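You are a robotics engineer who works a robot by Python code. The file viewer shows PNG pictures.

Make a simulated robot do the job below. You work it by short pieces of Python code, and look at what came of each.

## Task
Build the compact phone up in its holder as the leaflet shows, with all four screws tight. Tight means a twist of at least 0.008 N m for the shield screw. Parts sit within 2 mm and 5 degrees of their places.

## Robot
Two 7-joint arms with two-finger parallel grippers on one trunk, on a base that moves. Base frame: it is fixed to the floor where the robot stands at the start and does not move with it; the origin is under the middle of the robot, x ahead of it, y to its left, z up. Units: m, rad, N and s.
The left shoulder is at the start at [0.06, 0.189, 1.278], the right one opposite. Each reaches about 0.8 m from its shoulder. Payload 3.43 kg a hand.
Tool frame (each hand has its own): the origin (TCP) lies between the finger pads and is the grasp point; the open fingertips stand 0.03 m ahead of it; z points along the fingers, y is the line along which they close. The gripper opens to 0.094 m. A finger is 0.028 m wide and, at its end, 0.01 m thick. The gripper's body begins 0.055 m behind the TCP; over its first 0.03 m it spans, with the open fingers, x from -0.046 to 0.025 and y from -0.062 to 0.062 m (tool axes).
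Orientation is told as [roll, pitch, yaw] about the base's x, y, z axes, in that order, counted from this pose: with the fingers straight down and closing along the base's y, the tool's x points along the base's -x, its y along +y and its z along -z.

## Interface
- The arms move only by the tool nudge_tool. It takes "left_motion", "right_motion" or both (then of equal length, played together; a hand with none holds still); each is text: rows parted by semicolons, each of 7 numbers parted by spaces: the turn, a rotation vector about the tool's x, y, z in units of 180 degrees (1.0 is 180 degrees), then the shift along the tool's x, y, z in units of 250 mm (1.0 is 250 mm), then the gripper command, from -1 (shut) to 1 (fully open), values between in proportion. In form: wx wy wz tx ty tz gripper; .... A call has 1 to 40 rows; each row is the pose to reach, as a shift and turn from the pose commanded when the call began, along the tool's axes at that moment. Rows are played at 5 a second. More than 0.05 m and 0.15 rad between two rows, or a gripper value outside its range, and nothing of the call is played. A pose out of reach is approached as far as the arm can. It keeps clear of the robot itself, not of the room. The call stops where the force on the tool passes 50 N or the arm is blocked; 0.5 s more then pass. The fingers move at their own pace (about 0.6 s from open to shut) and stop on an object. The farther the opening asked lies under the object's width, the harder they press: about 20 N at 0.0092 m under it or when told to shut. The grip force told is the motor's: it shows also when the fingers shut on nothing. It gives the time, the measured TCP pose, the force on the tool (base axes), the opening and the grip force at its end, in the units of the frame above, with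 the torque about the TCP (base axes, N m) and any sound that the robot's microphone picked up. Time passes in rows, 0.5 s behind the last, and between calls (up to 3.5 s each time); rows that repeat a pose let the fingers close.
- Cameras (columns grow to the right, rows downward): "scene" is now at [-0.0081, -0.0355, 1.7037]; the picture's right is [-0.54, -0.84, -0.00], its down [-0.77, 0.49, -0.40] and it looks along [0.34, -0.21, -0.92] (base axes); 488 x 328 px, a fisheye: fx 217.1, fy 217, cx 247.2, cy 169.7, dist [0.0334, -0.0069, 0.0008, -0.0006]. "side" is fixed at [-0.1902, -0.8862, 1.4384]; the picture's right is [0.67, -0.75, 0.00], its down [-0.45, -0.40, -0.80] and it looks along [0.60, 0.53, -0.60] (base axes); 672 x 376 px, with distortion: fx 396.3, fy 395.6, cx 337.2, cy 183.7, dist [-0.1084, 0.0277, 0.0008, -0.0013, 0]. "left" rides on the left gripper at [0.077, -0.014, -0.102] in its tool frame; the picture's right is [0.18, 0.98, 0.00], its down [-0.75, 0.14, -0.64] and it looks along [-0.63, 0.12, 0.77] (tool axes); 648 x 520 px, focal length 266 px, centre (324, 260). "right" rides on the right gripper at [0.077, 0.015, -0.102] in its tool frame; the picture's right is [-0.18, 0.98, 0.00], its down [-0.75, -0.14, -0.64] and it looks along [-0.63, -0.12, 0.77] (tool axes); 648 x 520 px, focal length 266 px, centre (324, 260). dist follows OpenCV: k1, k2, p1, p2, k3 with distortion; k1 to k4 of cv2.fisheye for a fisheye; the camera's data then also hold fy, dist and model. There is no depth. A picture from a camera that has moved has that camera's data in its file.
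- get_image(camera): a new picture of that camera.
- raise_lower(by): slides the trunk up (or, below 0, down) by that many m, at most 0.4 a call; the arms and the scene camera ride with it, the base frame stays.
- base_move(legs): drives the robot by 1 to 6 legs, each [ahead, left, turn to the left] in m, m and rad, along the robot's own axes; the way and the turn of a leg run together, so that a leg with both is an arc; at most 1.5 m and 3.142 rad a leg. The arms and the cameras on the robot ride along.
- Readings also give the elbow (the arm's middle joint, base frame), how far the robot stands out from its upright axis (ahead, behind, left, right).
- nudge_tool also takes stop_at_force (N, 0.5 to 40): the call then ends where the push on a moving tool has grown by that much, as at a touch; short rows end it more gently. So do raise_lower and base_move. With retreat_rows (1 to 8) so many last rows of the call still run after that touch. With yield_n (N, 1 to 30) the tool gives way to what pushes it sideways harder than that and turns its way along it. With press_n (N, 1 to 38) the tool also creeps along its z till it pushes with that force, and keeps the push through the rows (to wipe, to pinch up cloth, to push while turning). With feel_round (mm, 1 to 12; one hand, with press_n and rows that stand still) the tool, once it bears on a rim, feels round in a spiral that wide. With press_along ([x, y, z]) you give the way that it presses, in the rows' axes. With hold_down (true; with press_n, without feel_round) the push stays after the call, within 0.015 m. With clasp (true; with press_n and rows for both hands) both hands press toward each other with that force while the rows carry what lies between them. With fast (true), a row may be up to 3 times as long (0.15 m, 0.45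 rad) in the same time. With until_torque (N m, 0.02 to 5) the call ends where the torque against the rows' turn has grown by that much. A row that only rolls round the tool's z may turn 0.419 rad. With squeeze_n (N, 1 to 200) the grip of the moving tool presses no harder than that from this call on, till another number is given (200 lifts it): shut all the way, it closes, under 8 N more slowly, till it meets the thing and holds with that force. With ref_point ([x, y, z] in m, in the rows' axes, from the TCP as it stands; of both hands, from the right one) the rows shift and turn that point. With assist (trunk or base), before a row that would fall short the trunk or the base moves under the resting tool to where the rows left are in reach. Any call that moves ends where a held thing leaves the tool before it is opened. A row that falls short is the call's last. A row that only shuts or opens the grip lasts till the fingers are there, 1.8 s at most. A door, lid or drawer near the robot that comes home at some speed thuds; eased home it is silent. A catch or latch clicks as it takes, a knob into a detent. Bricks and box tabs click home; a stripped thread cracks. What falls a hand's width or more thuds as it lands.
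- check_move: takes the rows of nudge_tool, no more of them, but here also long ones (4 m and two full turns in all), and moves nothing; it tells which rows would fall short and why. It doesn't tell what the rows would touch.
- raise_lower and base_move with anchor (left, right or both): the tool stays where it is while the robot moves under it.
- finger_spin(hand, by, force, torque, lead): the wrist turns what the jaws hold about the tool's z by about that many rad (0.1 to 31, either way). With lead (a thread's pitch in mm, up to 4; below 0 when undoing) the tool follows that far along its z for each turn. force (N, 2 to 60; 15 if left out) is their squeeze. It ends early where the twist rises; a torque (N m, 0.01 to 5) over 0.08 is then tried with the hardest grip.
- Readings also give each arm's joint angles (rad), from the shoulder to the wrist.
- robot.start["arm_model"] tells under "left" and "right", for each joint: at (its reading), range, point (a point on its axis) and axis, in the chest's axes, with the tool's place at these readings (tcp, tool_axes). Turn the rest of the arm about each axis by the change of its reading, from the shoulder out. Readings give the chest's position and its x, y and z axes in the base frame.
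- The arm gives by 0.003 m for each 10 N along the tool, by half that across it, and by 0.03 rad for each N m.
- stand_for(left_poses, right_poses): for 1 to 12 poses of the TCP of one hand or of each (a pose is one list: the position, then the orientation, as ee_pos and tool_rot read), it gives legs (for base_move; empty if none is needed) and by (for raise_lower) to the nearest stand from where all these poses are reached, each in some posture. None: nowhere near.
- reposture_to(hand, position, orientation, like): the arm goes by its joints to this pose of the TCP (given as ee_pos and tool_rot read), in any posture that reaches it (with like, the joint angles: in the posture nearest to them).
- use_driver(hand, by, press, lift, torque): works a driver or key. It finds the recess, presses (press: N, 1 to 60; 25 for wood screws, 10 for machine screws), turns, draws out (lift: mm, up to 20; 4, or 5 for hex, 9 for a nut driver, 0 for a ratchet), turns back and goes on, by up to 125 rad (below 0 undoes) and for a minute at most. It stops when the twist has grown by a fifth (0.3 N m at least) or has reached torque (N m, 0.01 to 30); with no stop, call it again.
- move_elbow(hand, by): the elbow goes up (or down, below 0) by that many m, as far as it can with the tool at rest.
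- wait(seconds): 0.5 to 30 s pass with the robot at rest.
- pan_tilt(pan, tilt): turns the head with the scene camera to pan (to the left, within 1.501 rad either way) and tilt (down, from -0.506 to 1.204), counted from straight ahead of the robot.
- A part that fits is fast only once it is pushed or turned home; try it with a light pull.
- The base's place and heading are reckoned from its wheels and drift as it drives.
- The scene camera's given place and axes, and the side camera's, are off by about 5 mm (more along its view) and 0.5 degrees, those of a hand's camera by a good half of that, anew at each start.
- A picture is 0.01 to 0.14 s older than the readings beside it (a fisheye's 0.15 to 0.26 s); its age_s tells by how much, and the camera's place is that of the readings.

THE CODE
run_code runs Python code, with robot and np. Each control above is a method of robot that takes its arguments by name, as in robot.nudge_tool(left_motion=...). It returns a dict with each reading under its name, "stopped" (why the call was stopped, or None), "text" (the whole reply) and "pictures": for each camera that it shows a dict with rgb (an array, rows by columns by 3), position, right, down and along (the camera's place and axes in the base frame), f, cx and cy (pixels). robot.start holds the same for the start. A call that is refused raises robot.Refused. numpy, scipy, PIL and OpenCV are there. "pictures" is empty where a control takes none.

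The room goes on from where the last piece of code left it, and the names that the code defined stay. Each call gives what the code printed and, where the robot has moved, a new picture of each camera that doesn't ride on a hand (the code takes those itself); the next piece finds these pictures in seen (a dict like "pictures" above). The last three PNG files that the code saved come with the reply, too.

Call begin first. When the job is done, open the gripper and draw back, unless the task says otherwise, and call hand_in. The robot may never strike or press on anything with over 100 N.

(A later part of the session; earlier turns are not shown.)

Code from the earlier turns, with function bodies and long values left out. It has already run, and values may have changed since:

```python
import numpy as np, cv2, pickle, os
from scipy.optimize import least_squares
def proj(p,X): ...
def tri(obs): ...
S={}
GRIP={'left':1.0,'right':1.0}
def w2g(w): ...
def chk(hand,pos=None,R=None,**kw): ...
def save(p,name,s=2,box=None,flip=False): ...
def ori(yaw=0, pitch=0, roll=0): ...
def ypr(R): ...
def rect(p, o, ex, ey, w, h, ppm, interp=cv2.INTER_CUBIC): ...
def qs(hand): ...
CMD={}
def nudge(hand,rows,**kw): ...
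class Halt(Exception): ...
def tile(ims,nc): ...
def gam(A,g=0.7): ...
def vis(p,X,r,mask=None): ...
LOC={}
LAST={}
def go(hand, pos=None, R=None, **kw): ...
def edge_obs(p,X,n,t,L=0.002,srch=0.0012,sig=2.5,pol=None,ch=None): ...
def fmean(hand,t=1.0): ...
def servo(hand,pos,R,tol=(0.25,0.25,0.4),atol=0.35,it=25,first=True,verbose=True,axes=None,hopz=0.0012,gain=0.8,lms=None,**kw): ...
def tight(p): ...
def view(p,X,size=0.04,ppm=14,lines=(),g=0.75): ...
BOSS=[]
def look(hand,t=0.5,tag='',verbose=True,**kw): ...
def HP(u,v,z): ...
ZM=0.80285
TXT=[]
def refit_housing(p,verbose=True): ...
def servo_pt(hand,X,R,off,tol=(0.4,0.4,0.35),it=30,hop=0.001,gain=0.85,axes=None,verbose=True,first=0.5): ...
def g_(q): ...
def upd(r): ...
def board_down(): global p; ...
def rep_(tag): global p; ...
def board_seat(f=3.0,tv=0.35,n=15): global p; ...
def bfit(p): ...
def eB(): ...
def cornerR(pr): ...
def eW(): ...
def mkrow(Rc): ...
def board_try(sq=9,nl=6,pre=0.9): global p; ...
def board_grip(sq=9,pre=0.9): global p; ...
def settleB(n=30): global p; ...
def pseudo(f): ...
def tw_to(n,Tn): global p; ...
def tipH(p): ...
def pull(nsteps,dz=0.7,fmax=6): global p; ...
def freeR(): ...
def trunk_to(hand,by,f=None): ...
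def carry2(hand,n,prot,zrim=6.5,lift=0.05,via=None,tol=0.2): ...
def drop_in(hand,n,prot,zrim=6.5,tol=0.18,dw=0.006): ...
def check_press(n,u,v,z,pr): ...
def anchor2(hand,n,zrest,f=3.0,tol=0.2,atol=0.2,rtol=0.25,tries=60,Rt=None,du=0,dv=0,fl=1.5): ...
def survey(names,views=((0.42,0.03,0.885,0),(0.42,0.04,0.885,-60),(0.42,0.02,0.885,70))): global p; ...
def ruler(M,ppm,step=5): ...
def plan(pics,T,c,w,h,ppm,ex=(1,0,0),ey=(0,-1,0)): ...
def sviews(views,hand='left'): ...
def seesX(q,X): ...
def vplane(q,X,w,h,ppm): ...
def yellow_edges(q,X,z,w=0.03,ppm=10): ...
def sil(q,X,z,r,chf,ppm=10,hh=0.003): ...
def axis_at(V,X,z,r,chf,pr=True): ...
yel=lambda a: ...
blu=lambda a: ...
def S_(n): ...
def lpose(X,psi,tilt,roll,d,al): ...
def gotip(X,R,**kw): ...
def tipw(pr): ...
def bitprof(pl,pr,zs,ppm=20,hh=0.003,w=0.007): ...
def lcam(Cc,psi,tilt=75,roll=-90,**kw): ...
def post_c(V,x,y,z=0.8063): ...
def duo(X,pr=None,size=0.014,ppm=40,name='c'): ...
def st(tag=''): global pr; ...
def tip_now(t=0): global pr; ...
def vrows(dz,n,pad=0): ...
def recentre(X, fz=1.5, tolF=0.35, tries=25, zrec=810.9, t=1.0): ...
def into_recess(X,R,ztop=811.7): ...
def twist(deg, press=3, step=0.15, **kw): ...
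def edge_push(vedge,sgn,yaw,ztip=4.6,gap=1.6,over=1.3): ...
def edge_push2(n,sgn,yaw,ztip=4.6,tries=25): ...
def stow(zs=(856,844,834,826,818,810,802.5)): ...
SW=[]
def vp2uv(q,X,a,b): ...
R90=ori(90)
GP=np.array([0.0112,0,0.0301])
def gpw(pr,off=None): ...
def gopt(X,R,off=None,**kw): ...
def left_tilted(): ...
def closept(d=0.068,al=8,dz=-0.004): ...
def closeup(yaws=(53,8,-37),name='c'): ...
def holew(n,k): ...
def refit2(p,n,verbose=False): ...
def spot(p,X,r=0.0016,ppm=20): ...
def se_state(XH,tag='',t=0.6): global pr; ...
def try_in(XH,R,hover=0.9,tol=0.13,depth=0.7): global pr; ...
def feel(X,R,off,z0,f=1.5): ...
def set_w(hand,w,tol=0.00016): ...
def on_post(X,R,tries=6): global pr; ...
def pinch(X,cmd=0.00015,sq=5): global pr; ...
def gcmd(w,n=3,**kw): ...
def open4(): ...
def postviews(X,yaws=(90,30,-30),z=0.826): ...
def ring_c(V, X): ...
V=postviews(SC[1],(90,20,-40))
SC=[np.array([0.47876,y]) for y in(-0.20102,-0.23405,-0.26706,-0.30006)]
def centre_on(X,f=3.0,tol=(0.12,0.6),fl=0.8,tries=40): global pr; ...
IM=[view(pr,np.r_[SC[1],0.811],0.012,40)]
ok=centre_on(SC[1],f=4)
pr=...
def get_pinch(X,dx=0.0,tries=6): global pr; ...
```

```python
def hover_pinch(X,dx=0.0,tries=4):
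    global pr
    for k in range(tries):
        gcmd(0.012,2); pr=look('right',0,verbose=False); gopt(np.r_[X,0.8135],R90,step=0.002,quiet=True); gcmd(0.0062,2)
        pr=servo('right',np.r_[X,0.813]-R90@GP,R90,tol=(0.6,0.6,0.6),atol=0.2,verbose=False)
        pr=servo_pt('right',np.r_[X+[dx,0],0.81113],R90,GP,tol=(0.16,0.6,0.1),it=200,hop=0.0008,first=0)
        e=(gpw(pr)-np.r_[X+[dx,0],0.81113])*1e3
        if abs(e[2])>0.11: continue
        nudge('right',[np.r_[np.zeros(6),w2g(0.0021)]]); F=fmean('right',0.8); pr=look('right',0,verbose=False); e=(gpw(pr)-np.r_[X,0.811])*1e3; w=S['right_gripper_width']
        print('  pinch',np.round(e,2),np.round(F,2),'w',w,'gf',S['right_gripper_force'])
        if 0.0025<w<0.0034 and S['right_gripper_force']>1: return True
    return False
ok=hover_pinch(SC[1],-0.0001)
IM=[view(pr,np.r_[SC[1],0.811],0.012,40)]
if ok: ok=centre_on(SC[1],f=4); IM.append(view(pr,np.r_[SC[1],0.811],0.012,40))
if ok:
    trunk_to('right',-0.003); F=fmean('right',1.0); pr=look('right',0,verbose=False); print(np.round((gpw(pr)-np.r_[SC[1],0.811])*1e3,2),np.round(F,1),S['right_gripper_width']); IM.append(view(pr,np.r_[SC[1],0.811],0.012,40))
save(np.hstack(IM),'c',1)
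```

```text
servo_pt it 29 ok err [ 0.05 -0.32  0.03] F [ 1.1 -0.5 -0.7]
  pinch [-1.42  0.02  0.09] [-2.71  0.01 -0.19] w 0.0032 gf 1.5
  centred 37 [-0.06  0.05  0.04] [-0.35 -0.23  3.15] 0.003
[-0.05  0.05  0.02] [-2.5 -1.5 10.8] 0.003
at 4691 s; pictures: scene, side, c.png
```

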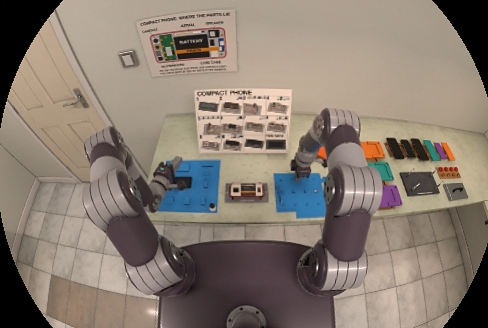

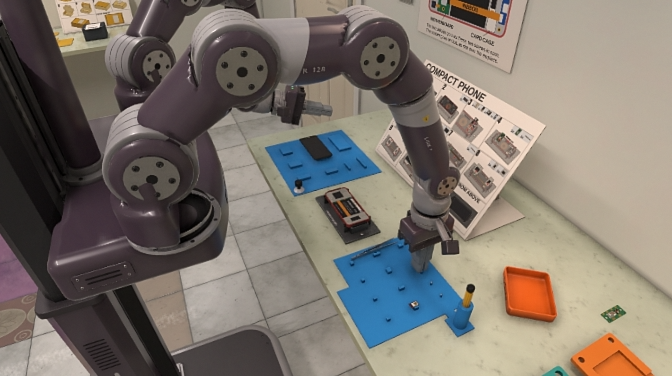

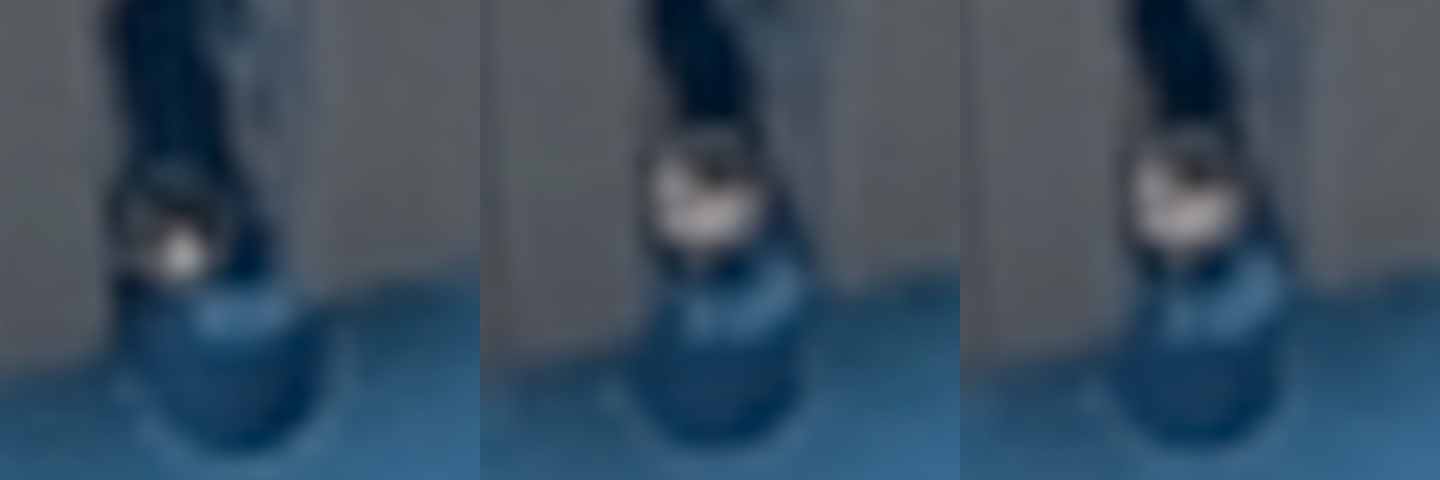

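```python
r=trunk_to('right',0.016); print(r['stopped']); pr=look('right',verbose=False); print(S['right_gripper_width'],S['right_gripper_force'],np.round((gpw(pr)-np.r_[SC[1],0.811])*1e3,2))
save(view(pr,gpw(pr)-[0,0,0.004],0.02,36),'c',1)
```

```text
None
0.003 1.6 [ 0.46  0.05 12.03]
at 4692 s; pictures: scene, side, c.png
```

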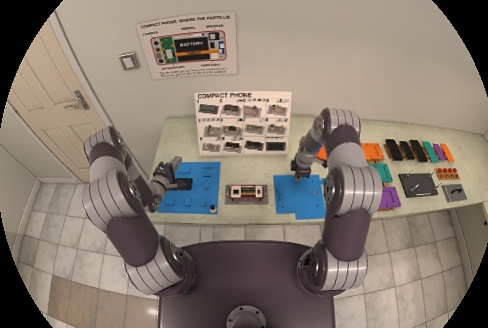

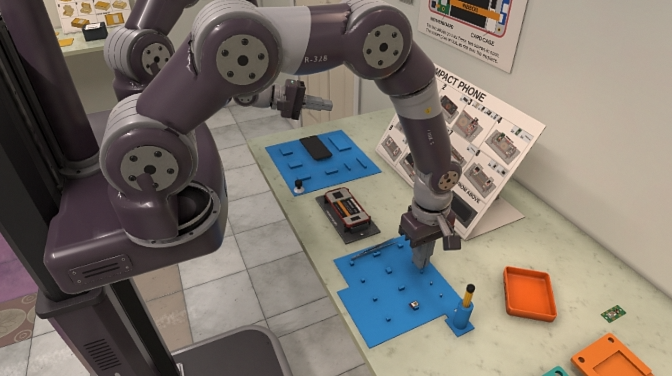

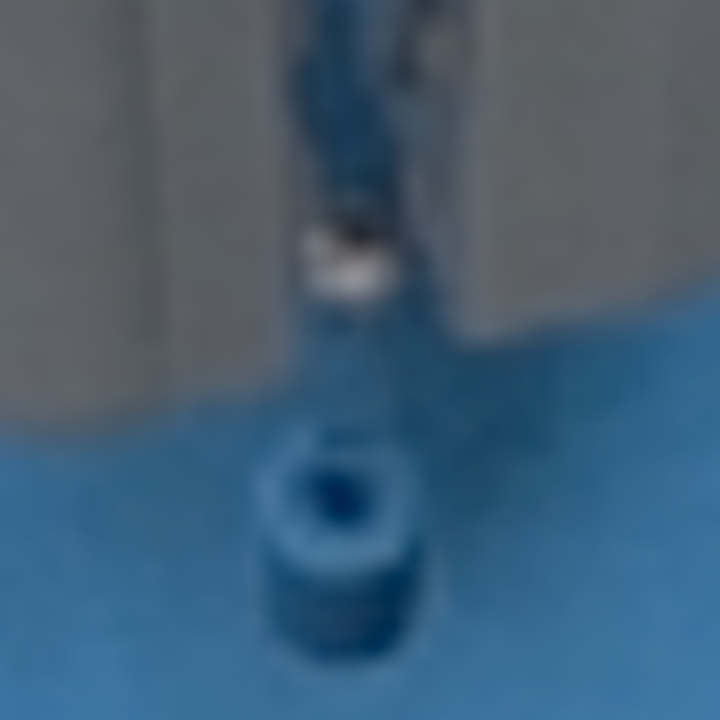

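```python
def to_station():
    gopt(np.r_[gpw(LAST['right'])[:2],0.86],R90,step=0.008,quiet=True); gopt((0.43,-0.30,0.90),R90,step=0.012,quiet=True)
    lcam((0.38,-0.02,0.98),-30,step=0.03); lcam((0.40,-0.12,0.935),-40,tilt=80,step=0.02); lcam((0.405,-0.15,0.915),-45,tilt=80,step=0.01)
to_station(); print(S['right_gripper_width'],S['right_gripper_force'])
CU=closeup(); print(S['right_gripper_width'],S['right_gripper_force'])
```

```text
0.003 1.4
[array([0.1 , 0.09, 0.06]), array([0.1 , 0.11, 0.09]), array([0.13, 0.13, 0.07])] [0.09 0.09 0.08]
0.003 1.7
at 4714 s; pictures: scene, side, c.png
```

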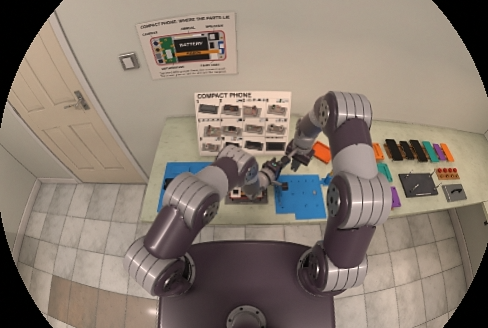

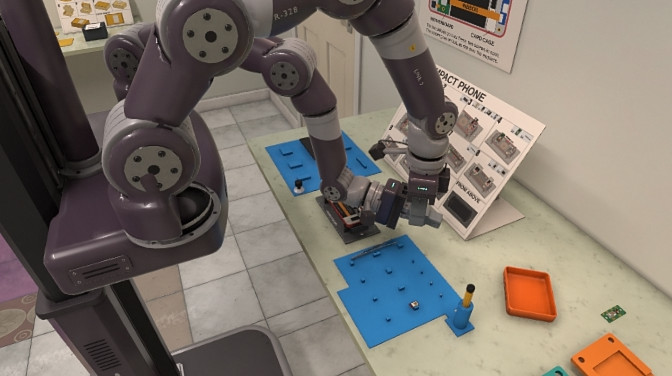

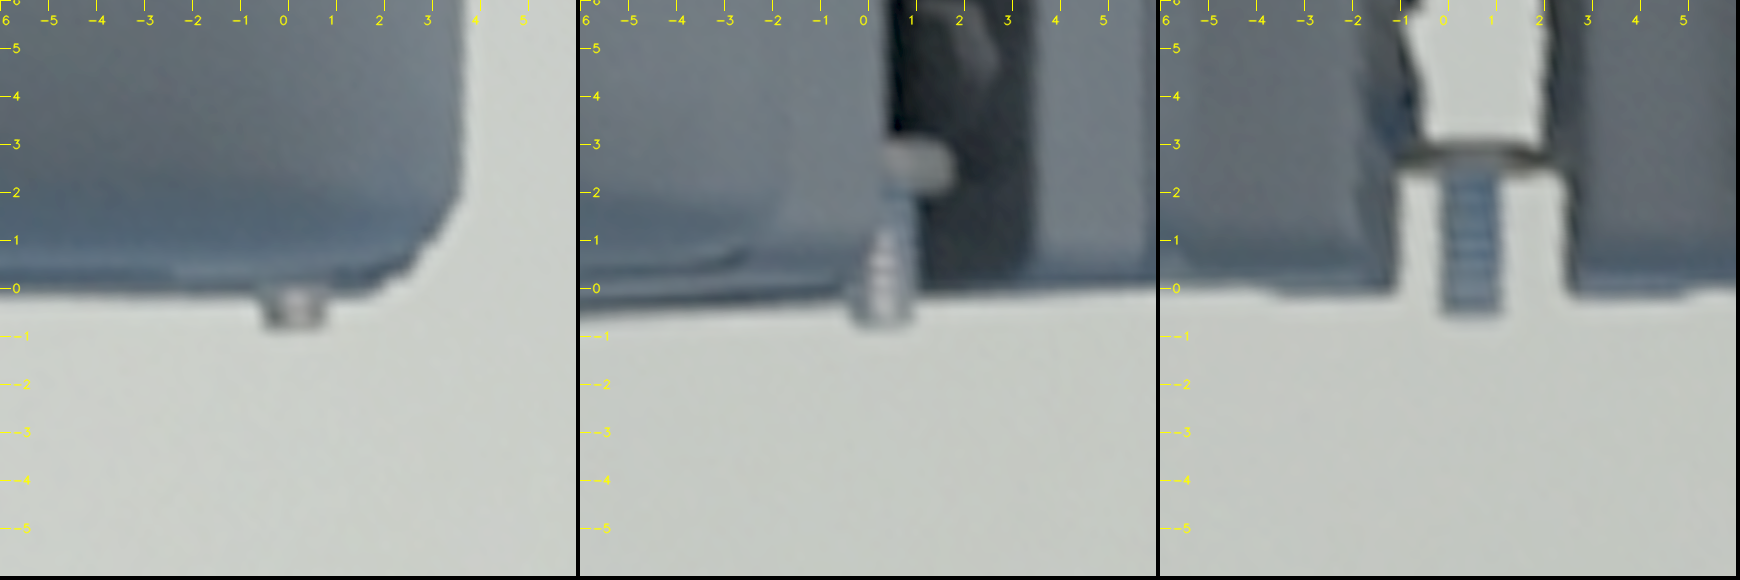

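```python
SE=GP+np.array([0.00033,0.00025,0.00068])
def from_station():
    gopt(gpw(LAST['right'])+[0,-0.07,0],ori(0),step=0.015,quiet=True)
    lcam((0.39,-0.08,0.96),-40,tilt=80,step=0.02); lcam((0.36,0.22,0.98),-15,tilt=75,step=0.03)
from_station()
R180=ori(180); X=HP(*BOSS[0],5.5)
gopt((0.43,-0.10,0.88),ori(90),off=SE,step=0.02,quiet=True)
t=chk('right',X+[0,0,0.02]-R180@SE,R180); print(t); assert 'every' in t
gopt(X+[0,0,0.02],R180,off=SE,step=0.02,quiet=True); pr=look('right',verbose=False); refit_housing(pr); X=HP(*BOSS[0],5.5)
pr=servo('right',X+[0,0,0.006]-R180@SE,R180,tol=(0.5,0.5,0.7),atol=0.2); refit_housing(pr); X=HP(*BOSS[0],5.5)
XH=spot(pr,X); print(np.round((XH-X)*1e3,2),S['right_gripper_width'],qs('right'))
save(np.hstack([view(pr,X,0.08,9),view(pr,X,0.02,36)]),'c',1)
```

```text
localize: weak fix [0.37 0.16 0.3 ]
every row is in reach
  housing xyz [418.53  -1.5  825.8 ] rx 0.00 ry 0.00 yaw 0.08 n 25
  servo right it 1 ok err mm [-0.25 -0.37  0.63] deg [ 0.06  0.09 -0.12] sd [0.04 0.04 0.04] id 3141 F [ 0.5  0.1 -0.5]
  housing xyz [418.55  -1.47 825.8 ] rx 0.00 ry 0.00 yaw 0.06 n 24
[ 0.17 -0.11  0.  ] 0.003 [-0.541  0.845  0.538  1.309  0.007  0.449 -2.606]
at 4731 s; pictures: scene, side, c.png
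```

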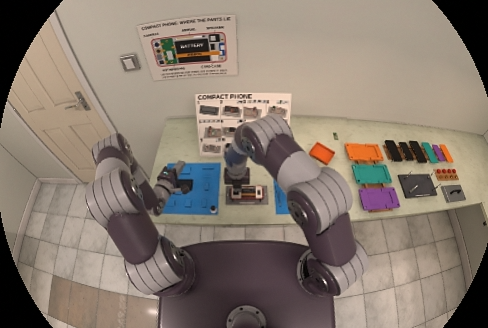

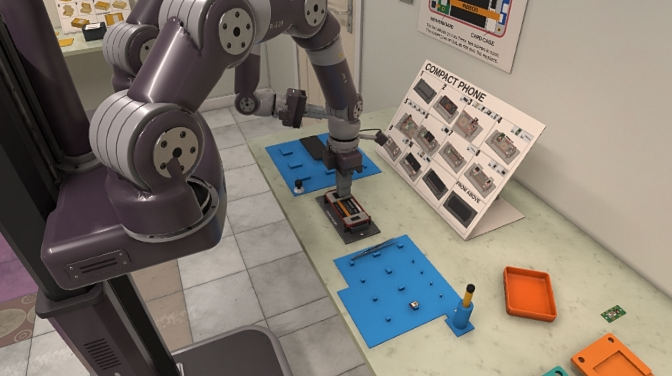

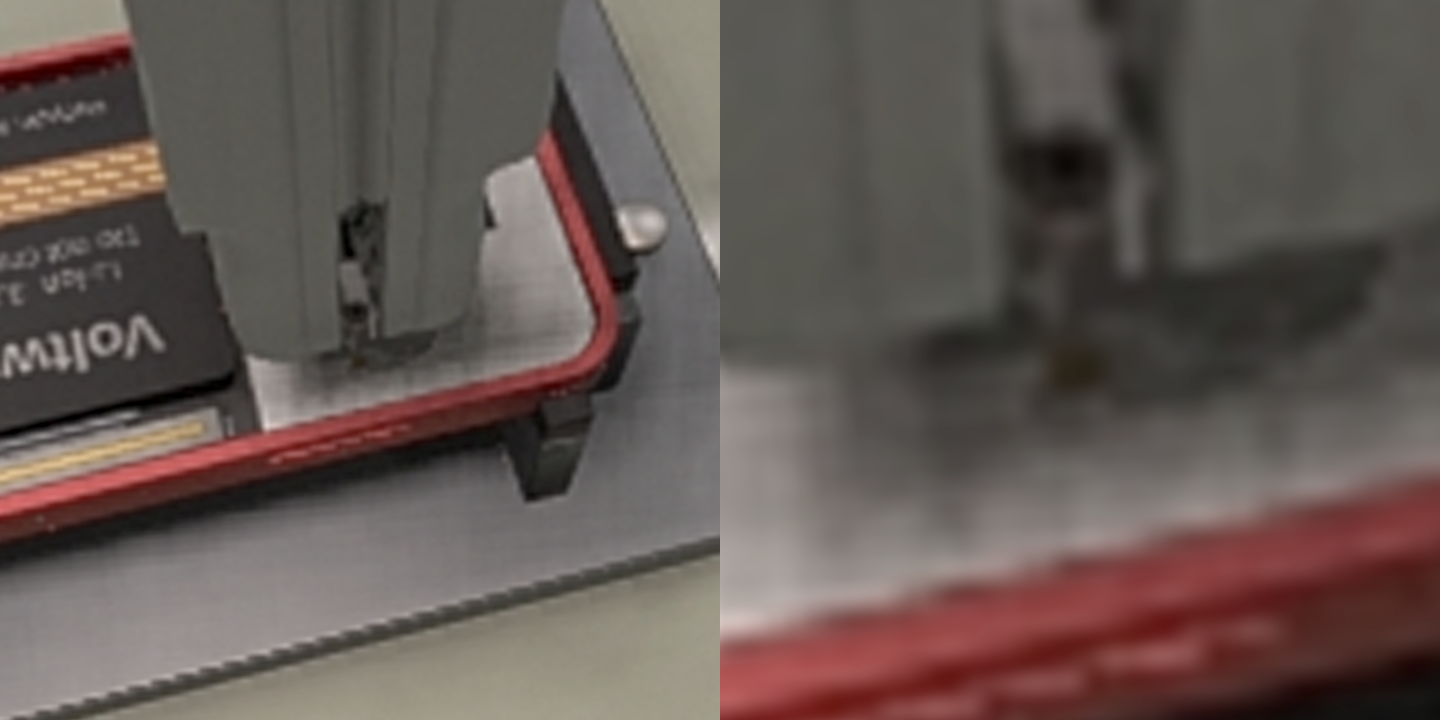

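```python
def try_in2(XH,R,depth=0.7,tol=0.18,hover=1.5,tries=12):
    global pr
    for k in range(tries):
        pr=servo_pt('right',XH+[0,0,hover/1e3],R,SE,tol=(0.22,0.22,0.45),it=120,hop=0.0006,first=0,verbose=False)
        e=(gpw(pr,SE)-XH)*1e3
        trunk_to('right',-max(e[2]-0.75,0.2)/1e3); e,F=se_state(XH,'  stage1',0.5)
        if np.hypot(*e[:2])<tol and e[2]<1.2:
            trunk_to('right',-(e[2]+depth)/1e3); return se_state(XH,'  stage2')
        trunk_to('right',0.001); pr=look('right',0,verbose=False)
    raise Halt('not aligned')
XH=(XH+X)/2+(XH-X)*0.25
gopt(XH+[0,0,0.003],R180,off=SE,step=0.001,quiet=True)
e,F=try_in2(XH,R180)
save(view(pr,XH,0.02,36),'c',1)
```

```text
stage1 end [0.17 0.08 0.31] F [ 0.07 -0.39  0.14] w 0.003
  stage1 end [ 0.01 -0.07  1.42] F [ 0.27  0.3  -0.29] w 0.003
  stage1 end [ 0.05 -0.05  1.44] F [0.13 0.06 0.16] w 0.003
  stage1 end [-0.14 -0.11  0.79] F [-0.14 -0.31 -0.22] w 0.0032
  stage1 end [ 0.48 -0.2   0.22] F [-0.31  0.14 -0.15] w 0.0032
  stage1 end [-0.17  0.15  1.49] F [ 0.04 -0.12 -0.21] w 0.0032
  stage1 end [-0.04  0.26  0.6 ] F [ 0.03 -0.1  -0.04] w 0.0032
  stage1 end [0.37 0.19 0.52] F [0.08 0.06 0.12] w 0.0032
  stage1 end [-0.54 -0.03  1.05] F [ 0.17 -0.2  -0.35] w 0.0033
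  stage1 end [-0.88  0.69  1.38] F [0.16 0.01 0.  ] w 0.0033
  stage1 end [-0.   -0.63  0.93] F [0.17 0.05 0.31] w 0.0033
  stage1 end [ 0.13 -0.2   1.13] F [-0.1  -0.02  0.02] w 0.003
Traceback (most recent call last):
  File "code380", line 13, in <module>
    e,F=try_in2(XH,R180)
        ~~~~~~~^^^^^^^^^
  File "code380", line 10, in try_in2
    raise Halt('not aligned')
Halt: not aligned
at 4900 s; pictures: scene, side
```

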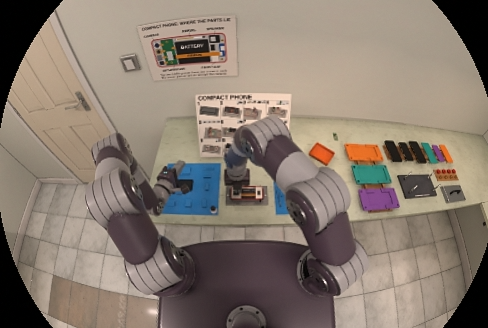

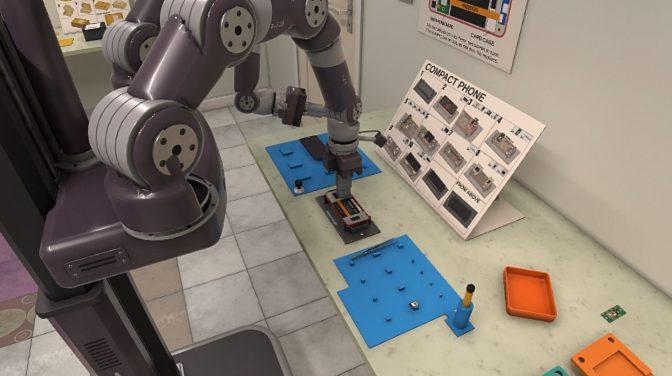

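```python
def try_in2(XH,R,depth=0.7,tol=0.21,hover=1.4,tries=14):
    global pr
    for k in range(tries):
        pr=servo_pt('right',XH+[0,0,hover/1e3],R,SE,tol=(0.22,0.22,0.45),it=120,hop=0.0006,first=0,verbose=False)
        e=(gpw(pr,SE)-XH)*1e3
        trunk_to('right',-max(e[2]-0.75,0.2)/1e3); e,F=se_state(XH,'  stage1',0.5)
        if np.hypot(*e[:2])<tol:
            trunk_to('right',-(e[2]+depth)/1e3); e,F=se_state(XH,'  stage2')
            for j in range(2):
                if F[2]<0.7 and e[2]>-depth+0.15: trunk_to('right',-(e[2]+depth+0.15)/1e3); e,F=se_state(XH,'  stage3')
            return e,F
        trunk_to('right',0.0007); pr=look('right',0,verbose=False)
    raise Halt('not aligned')
pr=look('right',0,verbose=False); refit_housing(pr); A=view(pr,XH,0.016,40)
e,F=try_in2(XH,R180)
save(np.hstack([A,view(pr,XH,0.016,40)]),'c',1)
```

```text
housing xyz [418.49  -1.44 825.8 ] rx 0.00 ry 0.00 yaw -0.03 n 24
  stage1 end [-1.25 -0.08  0.6 ] F [ 0.18  0.02 -0.04] w 0.003
  stage1 end [ 0.02 -0.08  0.62] F [-0.04 -0.16 -0.41] w 0.003
  stage2 end [-0.2  -0.27 -0.44] F [0.23 0.23 0.89] w 0.003
at 4914 s; pictures: scene, side, c.png
```

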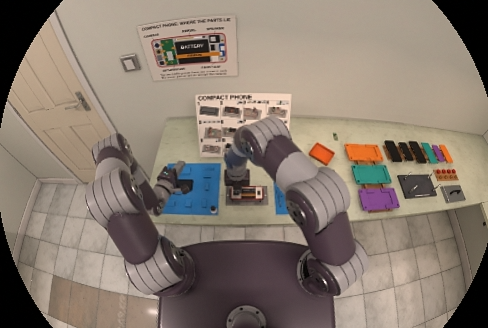

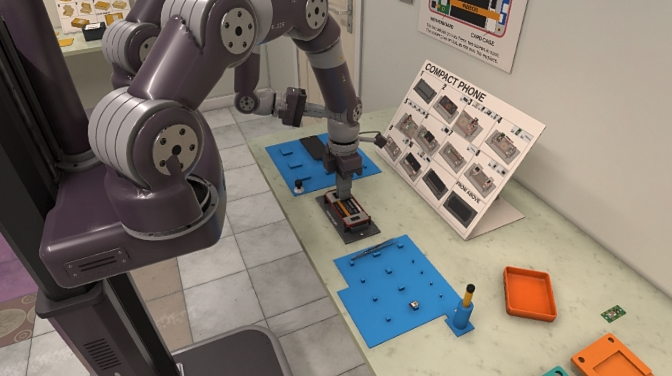

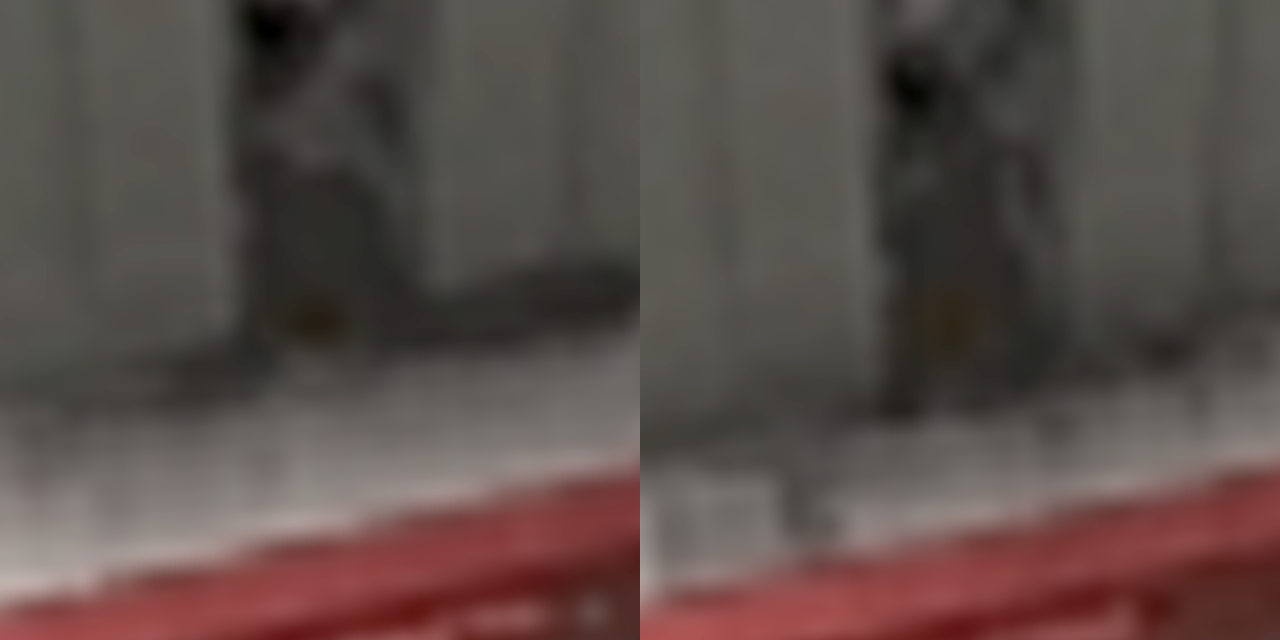

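```python
trunk_to('right',0.01); pr=look('right',verbose=False); print(S['right_gripper_width'],S['right_gripper_force'])
ids=[k for k in sorted(LOC) if k>3141 and LOC[k]['cam']=='right']
sel=[3141]+[ids[int(i)] for i in np.linspace(0,len(ids)-1,11)]
def gapview(p,ppm=16):
    t,R=p['tcpv']; return gam(rect(p,t+R@[0.006,0,0.028],R[:,1],R[:,0],0.012,0.04,ppm),0.6)
save(np.hstack([gapview(LOC[k]) for k in sel]),'c',0.8); print([(k,LOC[k]['w']) for k in sel])
```

```text
0.003 1.7
[(3141, 0.003), (3142, 0.003), (3171, 0.003), (3201, 0.0032), (3231, 0.0032), (3261, 0.0032), (3291, 0.0032), (3321, 0.0032), (3351, 0.0033), (3381, 0.003), (3411, 0.003), (3441, 0.003)]
at 4915 s; pictures: scene, side, c.png
```

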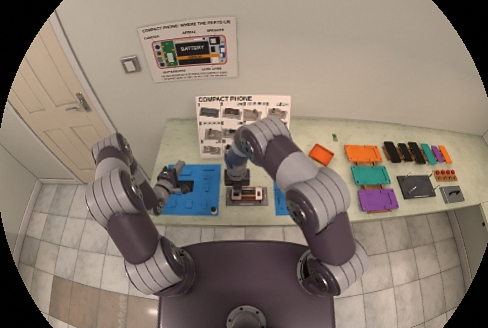

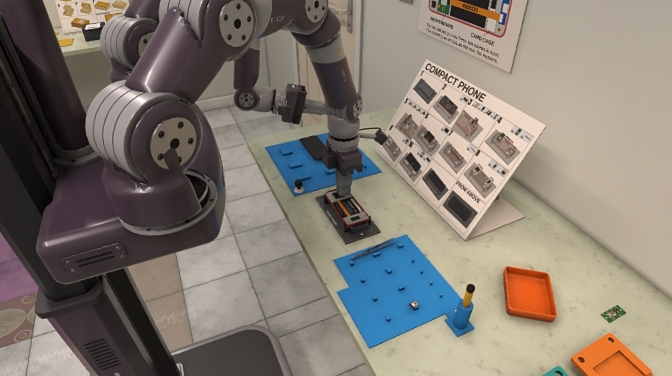

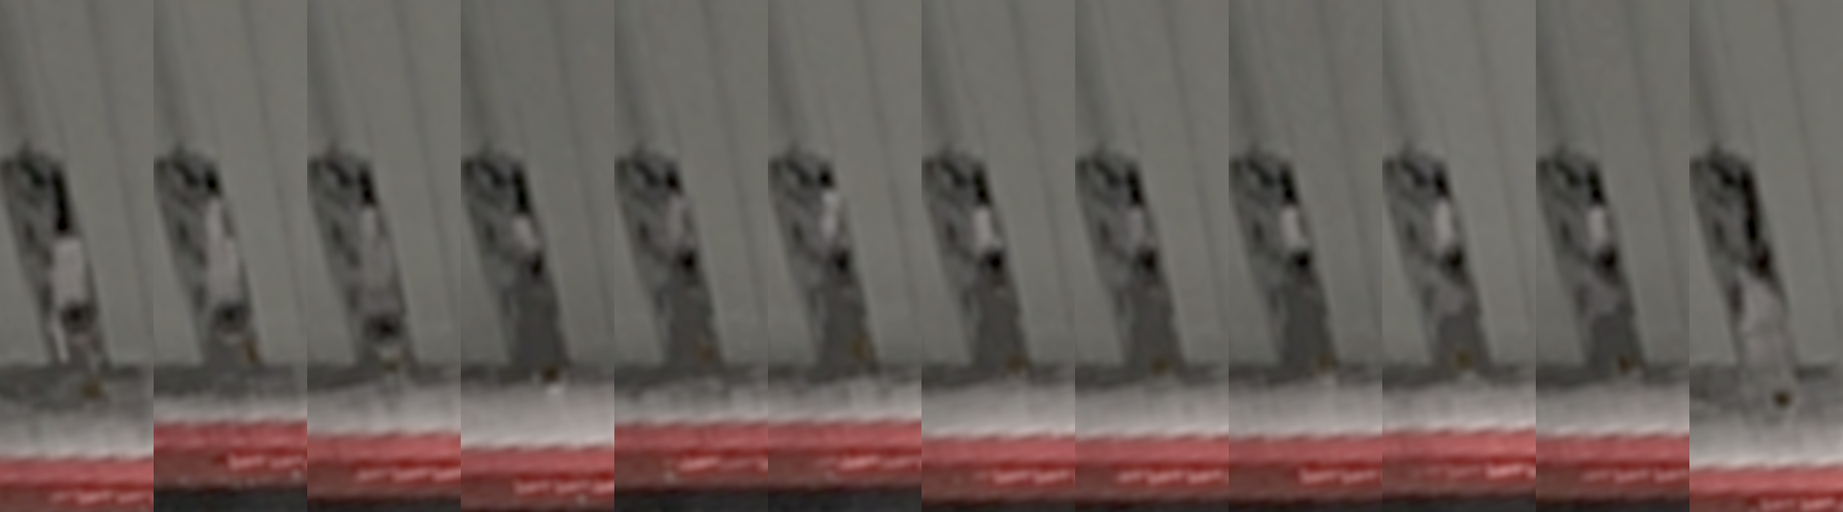

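```python
ids=[k for k in sorted(LOC) if 3171<=k<=3201 and LOC[k]['cam']=='right']
print([(k,LOC[k]['w'],round((gpw(LOC[k],SE)-XH)[2]*1e3,1)) for k in ids])
save(np.hstack([gapview(LOC[k],10) for k in ids[::2]]),'b',1)
gopt(gpw(pr)+[0,0,0.03],R180,step=0.01,quiet=True); gopt((0.43,-0.12,0.88),ori(90),step=0.02,quiet=True); look('right',verbose=False)
to_station()
CU=closeup()
save(tile([ruler(gam(vplane(pl,gpw(pr)+[0,0,0.005],0.024,0.024,24)[0],0.6),24,2) for pr,pl in CU],3),'c',1)
```

```text
[(3171, 0.003, np.float64(2.5)), (3172, 0.003, np.float64(2.5)), (3173, 0.003, np.float64(1.1)), (3174, 0.003, np.float64(0.7)), (3175, 0.003, np.float64(1.8)), (3176, 0.003, np.float64(2.7)), (3177, 0.0027, np.float64(1.1)), (3178, 0.0032, np.float64(1.9)), (3179, 0.0032, np.float64(1.5)), (3180, 0.0032, np.float64(1.2)), (3181, 0.0032, np.float64(1.6)), (3182, 0.0032, np.float64(1.6)), (3183, 0.0032, np.float64(1.5)), (3184, 0.0032, np.float64(2.2)), (3185, 0.0032, np.float64(1.3)), (3186, 0.0032, np.float64(1.1)), (3187, 0.0032, np.float64(1.1)), (3188, 0.0032, np.float64(0.8)), (3189, 0.0032, np.float64(1.6)), (3190, 0.0032, np.float64(1.6)), (3191, 0.0032, np.float64(1.7)), (3192, 0.0032, np.float64(1.2)), (3193, 0.0032, np.float64(1.7)), (3194, 0.0032, np.float64(2.3)), (3195, 0.0032, np.float64(0.9)), (3196, 0.0032, np.float64(0.6)), (3197, 0.0032, np.float64(1.6)), (3198, 0.0032, np.float64(1.1)), (3199, 0.0032, np.float64(2.1)), (3200, 0.0032, np.float64(1.5)), (3201, 0.0032, np.float64(1.6))]
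[array([0.1 , 0.09, 0.05]), array([0.1 , 0.11, 0.1 ]), array([0.13, 0.12, 0.06])] [0.09 0.09 0.09]
at 4944 s; pictures: scene, side, b.png, c.png
```

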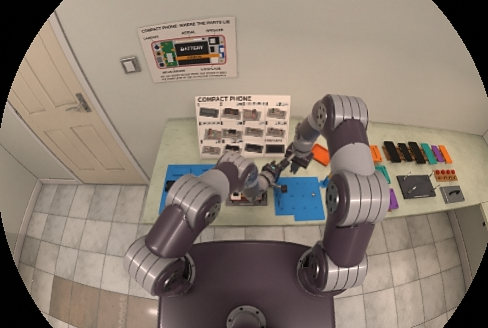

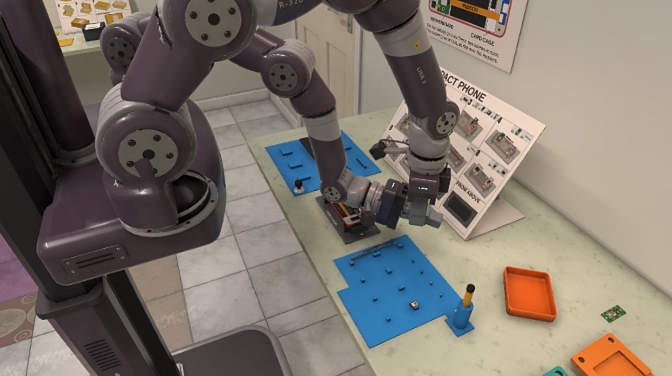

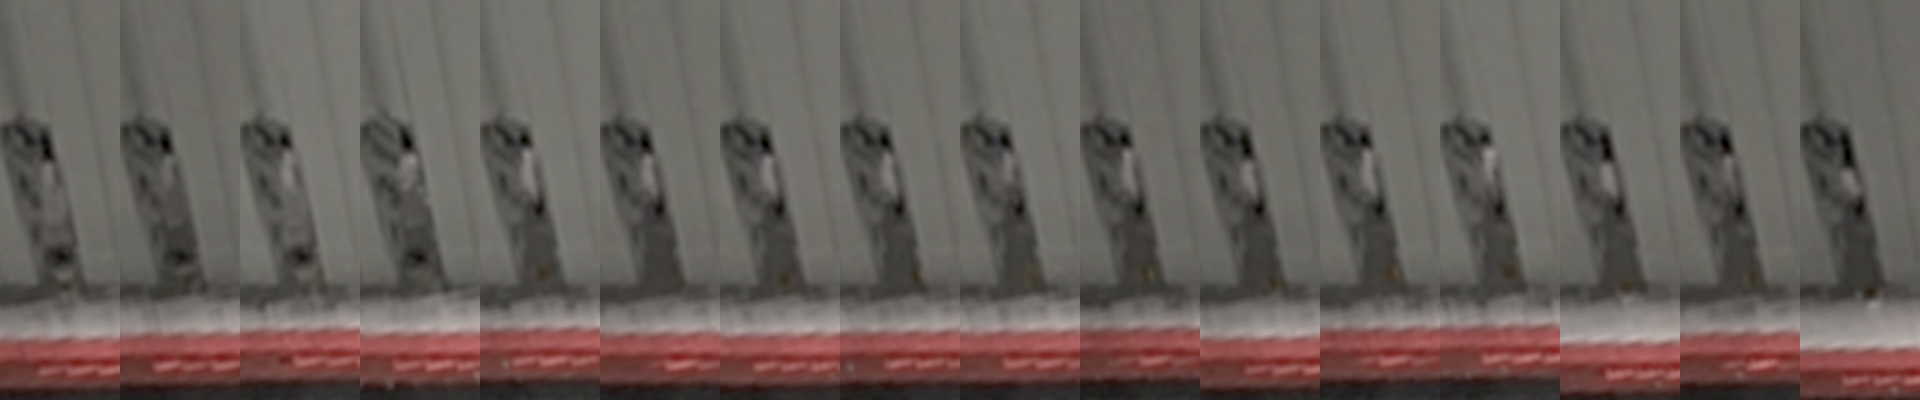

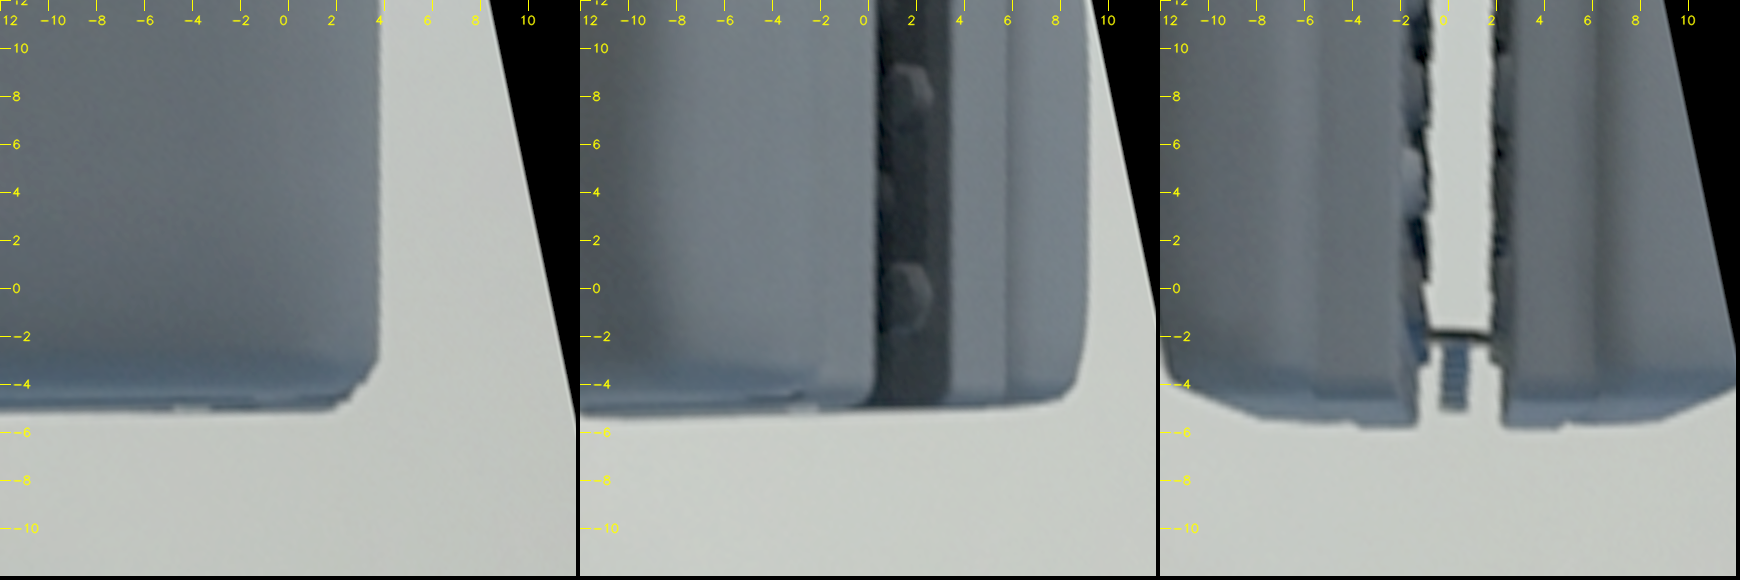

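```python
gopt(gpw(LAST['right'])+[0,-0.07,0],ori(0),step=0.015,quiet=True)
lcam((0.39,-0.08,0.96),-40,tilt=80,step=0.02); lcam((0.38,0.0,0.98),-30,tilt=75,step=0.03)
gopt((0.45,-0.20,0.85),ori(45),step=0.015,quiet=True); pr=look('right',verbose=False)
V=[q for q in list(LOC.values())[-1200:] if q['cam']=='right' and abs(q['position'][1]+0.23)<0.1][::25]+[pr]
print(len(V))
im=plan([pr],np.eye(4),(420,-220,811),160,160,6,ex=(0,-1,0),ey=(-1,0,0)); save(ruler(gam(im),6,10),'c',1)
```

```text
25
at 4952 s; pictures: scene, side, c.png
```

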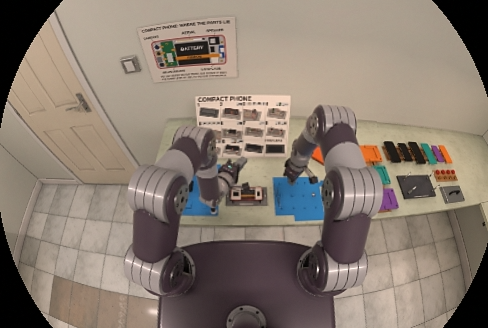

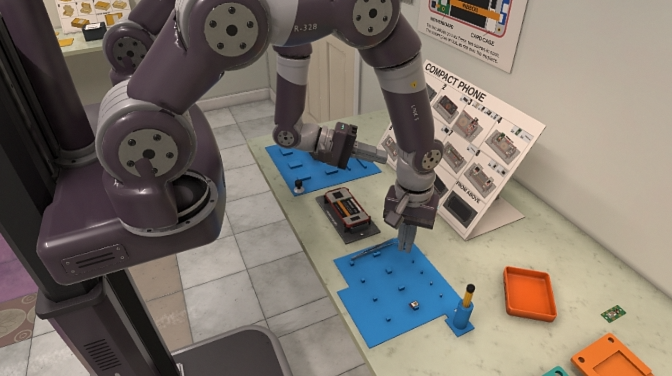

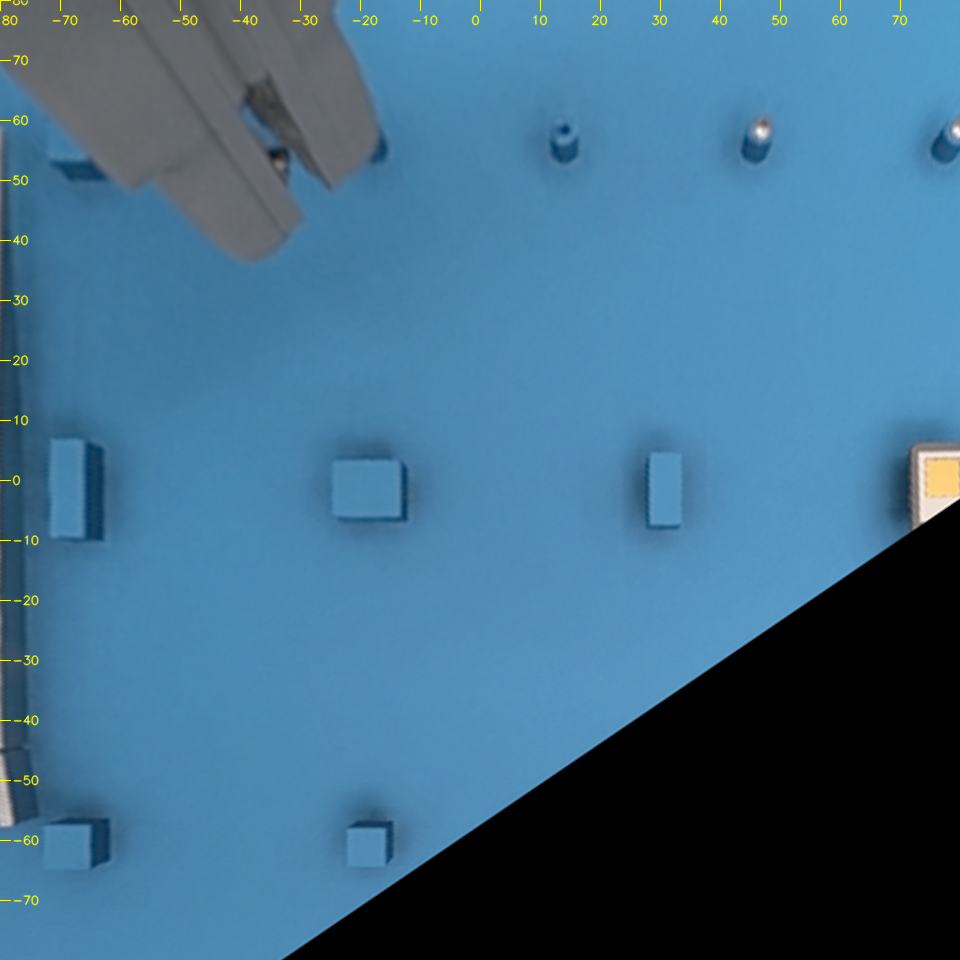

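```python
def stand_on_mat(X,off,prot=0.0):
    global pr
    gopt(np.r_[X,ZM+0.012],R90,off=off,step=0.01,quiet=True); pr=look('right',verbose=False)
    gopt(np.r_[X,ZM+0.003+prot/1e3],R90,off=off,step=0.002,quiet=True); pr=look('right',verbose=False)
    print('  tilt',ypr(pr['tcpv'][1]))
    for k in range(5):
        z=(gpw(pr,off)[2]-ZM)*1e3-prot; trunk_to('right',-(max(z,0)+0.3)/1e3); F=fmean('right',0.6); pr=look('right',0,verbose=False); z=(gpw(pr,off)[2]-ZM)*1e3-prot
        print('  down',round(z,2),np.round(F,1),S['right_gripper_width'])
        if z<0.2 or F[2]>1: break
    A=view(pr,gpw(pr,off),0.016,36); P=gpw(pr,off)[:2]
    nudge('right',[np.r_[np.zeros(6),w2g(0.008)]]); pr=look('right',verbose=False); B=view(pr,np.r_[P,ZM+0.002],0.016,36)
    trunk_to('right',0.007); gcmd(0.03,2); pr=look('right',verbose=False)
    save(np.hstack([A,B,view(pr,np.r_[P,ZM+0.002],0.016,36)]),'c',1); return P
P=stand_on_mat(np.array([0.450,-0.225]),np.array([0.0072,0,0.0301])); print(P)
```

```text
tilt [89.87 -0.16 -0.08]
  down 0.15 [ 0.3 -0.5  2. ] 0.003
[ 0.4501 -0.2243]
at 4960 s; pictures: scene, side, c.png
```

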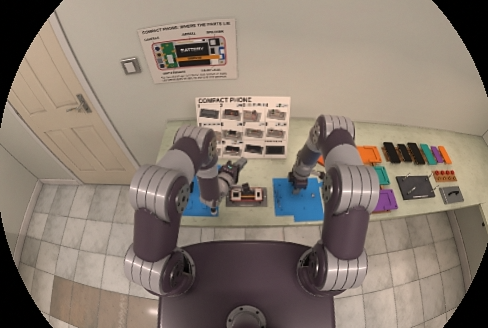

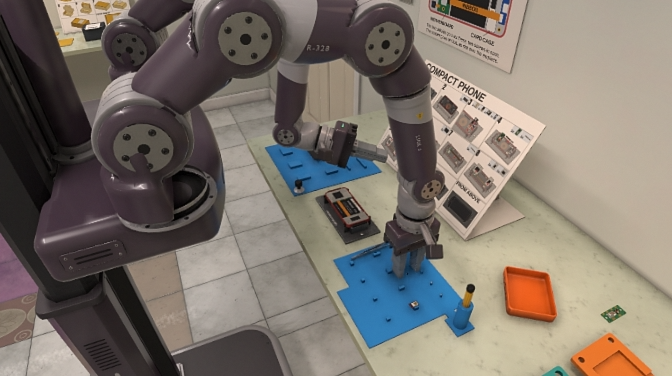

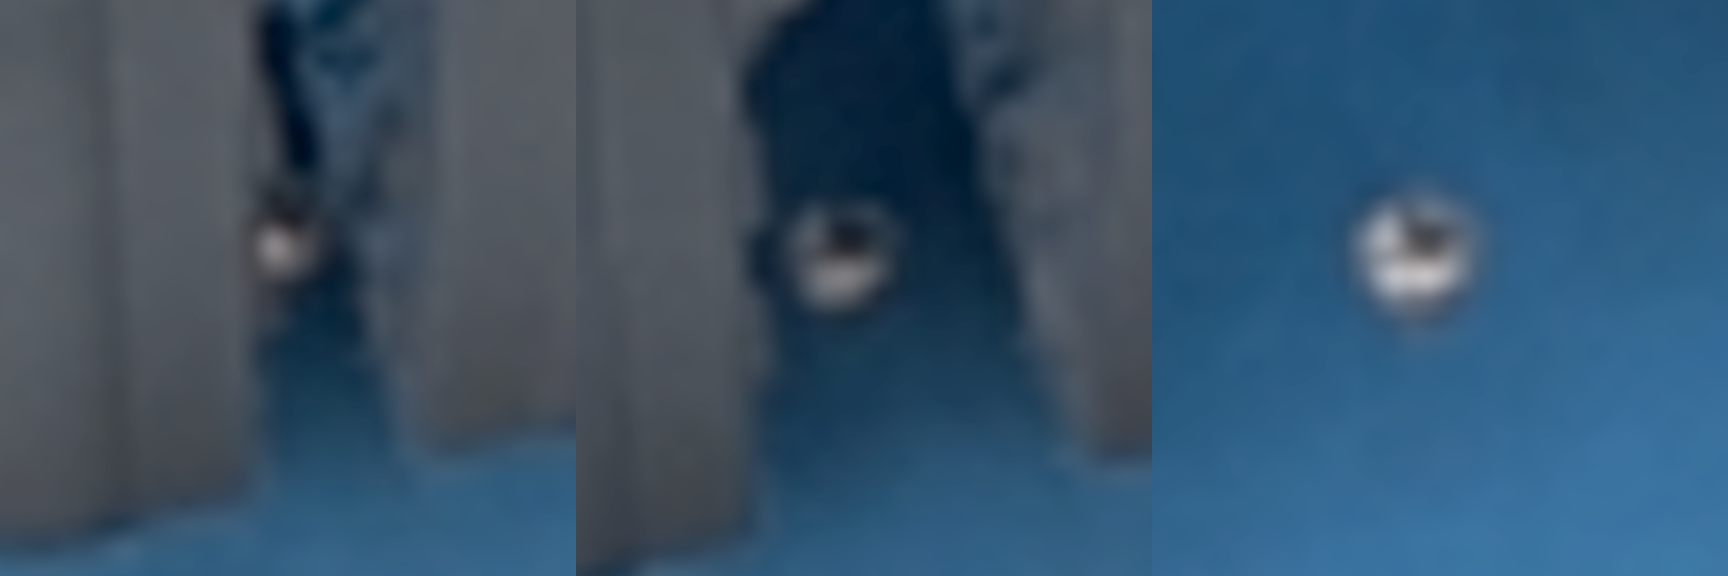

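```python
import re
t0=LOC[3174]['time']; t1=LOC[3180]['time']
for t,x in TXT:
    if t0<=t<=t1: print(t,[l.split(': ',1)[1] for l in x.split('\n') if l.startswith(('right_gripper','right_force','right_ee_pos','heard','stopped'))])
def blob(p,X,r=0.0026,ppm=20):
    A=rect(p,np.asarray(X,float),np.array([1.,0,0]),np.array([0,1.,0]),2*r+0.002,2*r+0.002,ppm).astype(float); N=A.shape[0]; g=(np.arange(N)-(N-1)/2)/ppm
    xx,yy=np.meshgrid(g,g); m=np.hypot(xx,yy)<r*1e3; s=A[...,0]/(A[...,2]+10); bg=np.median(s[~m]); top=np.percentile(s[m],90); d=((s>(bg+top)/2)&m).astype(np.uint8)
    d=cv2.morphologyEx(d,cv2.MORPH_OPEN,cv2.getStructuringElement(cv2.MORPH_ELLIPSE,(37,37))).astype(float)
    return np.asarray(X)+np.array([(d*xx).sum(),(d*yy).sum(),0])/d.sum()/1e3,2*np.sqrt(d.sum()/np.pi)/ppm
def locate(P,zh=ZM+0.0033,yaws=(20,135,90)):
    V=[];obs=[]
    for yw in yaws:
        R=ori(yw); go('right',np.r_[P,zh+0.012]-R@[0.018,0,0.03],R,grip=w2g(0.03),quiet=True); q=tight(look('right',verbose=False)); V.append(q)
        c,dia=blob(q,np.r_[P,zh]); c,dia=blob(q,c); obs.append((q,proj(q,c))); print('  ',np.round(c*1e3,2),round(dia,2))
    X,res=tri(obs); print('  tri',np.round(X*1e3,2),res)
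    save(tile([ruler(gam(plan([q],np.eye(4),X*1e3,8,8,45,ex=(0,-1,0),ey=(-1,0,0))),45,1) for q in V],4),'c',1); return X
X2=locate(P)
```

```text
4751.1 ['[0.3833, -0.3903, 0.8626]', '[0.7, -0.8, 0.3]', '0.003', '2.0']
4751.6 ['[0.3826, -0.3899, 0.8651]', '[-0.3, 0.6, 0.3]', '0.003', '1.4']
4752.1 ['[0.3824, -0.3899, 0.8652]', '[0.3, -0.5, -0.7]', '0.003', '1.6']
4752.8 ['[0.3814, -0.3911, 0.8622]', '[0.1, 0.7, 1.1]', '0.0027', '1.1']
4753.3 ['[0.3806, -0.391, 0.8639]', '[0.3, 0.1, -0.4]', '0.0032', '1.2']
4754.0 ['[0.3821, -0.3906, 0.8632]', '[-1.0, 0.0, 0.1]', '0.0032', '1.4']
4754.6 ['[0.3827, -0.3894, 0.8626]', '[-0.2, 0.0, 0.8]', '0.0032', '2.0']
   [ 449.63 -223.6   806.15] 3.22
   [ 449.99 -223.97  806.15] 3.21
   [ 449.53 -224.09  806.15] 2.96
  tri [ 449.8  -223.66  805.37] [array([-0.1, -0.3]), array([0., 0.]), array([-0.3,  0.2])]
at 4971 s; pictures: scene, side, c.png
```

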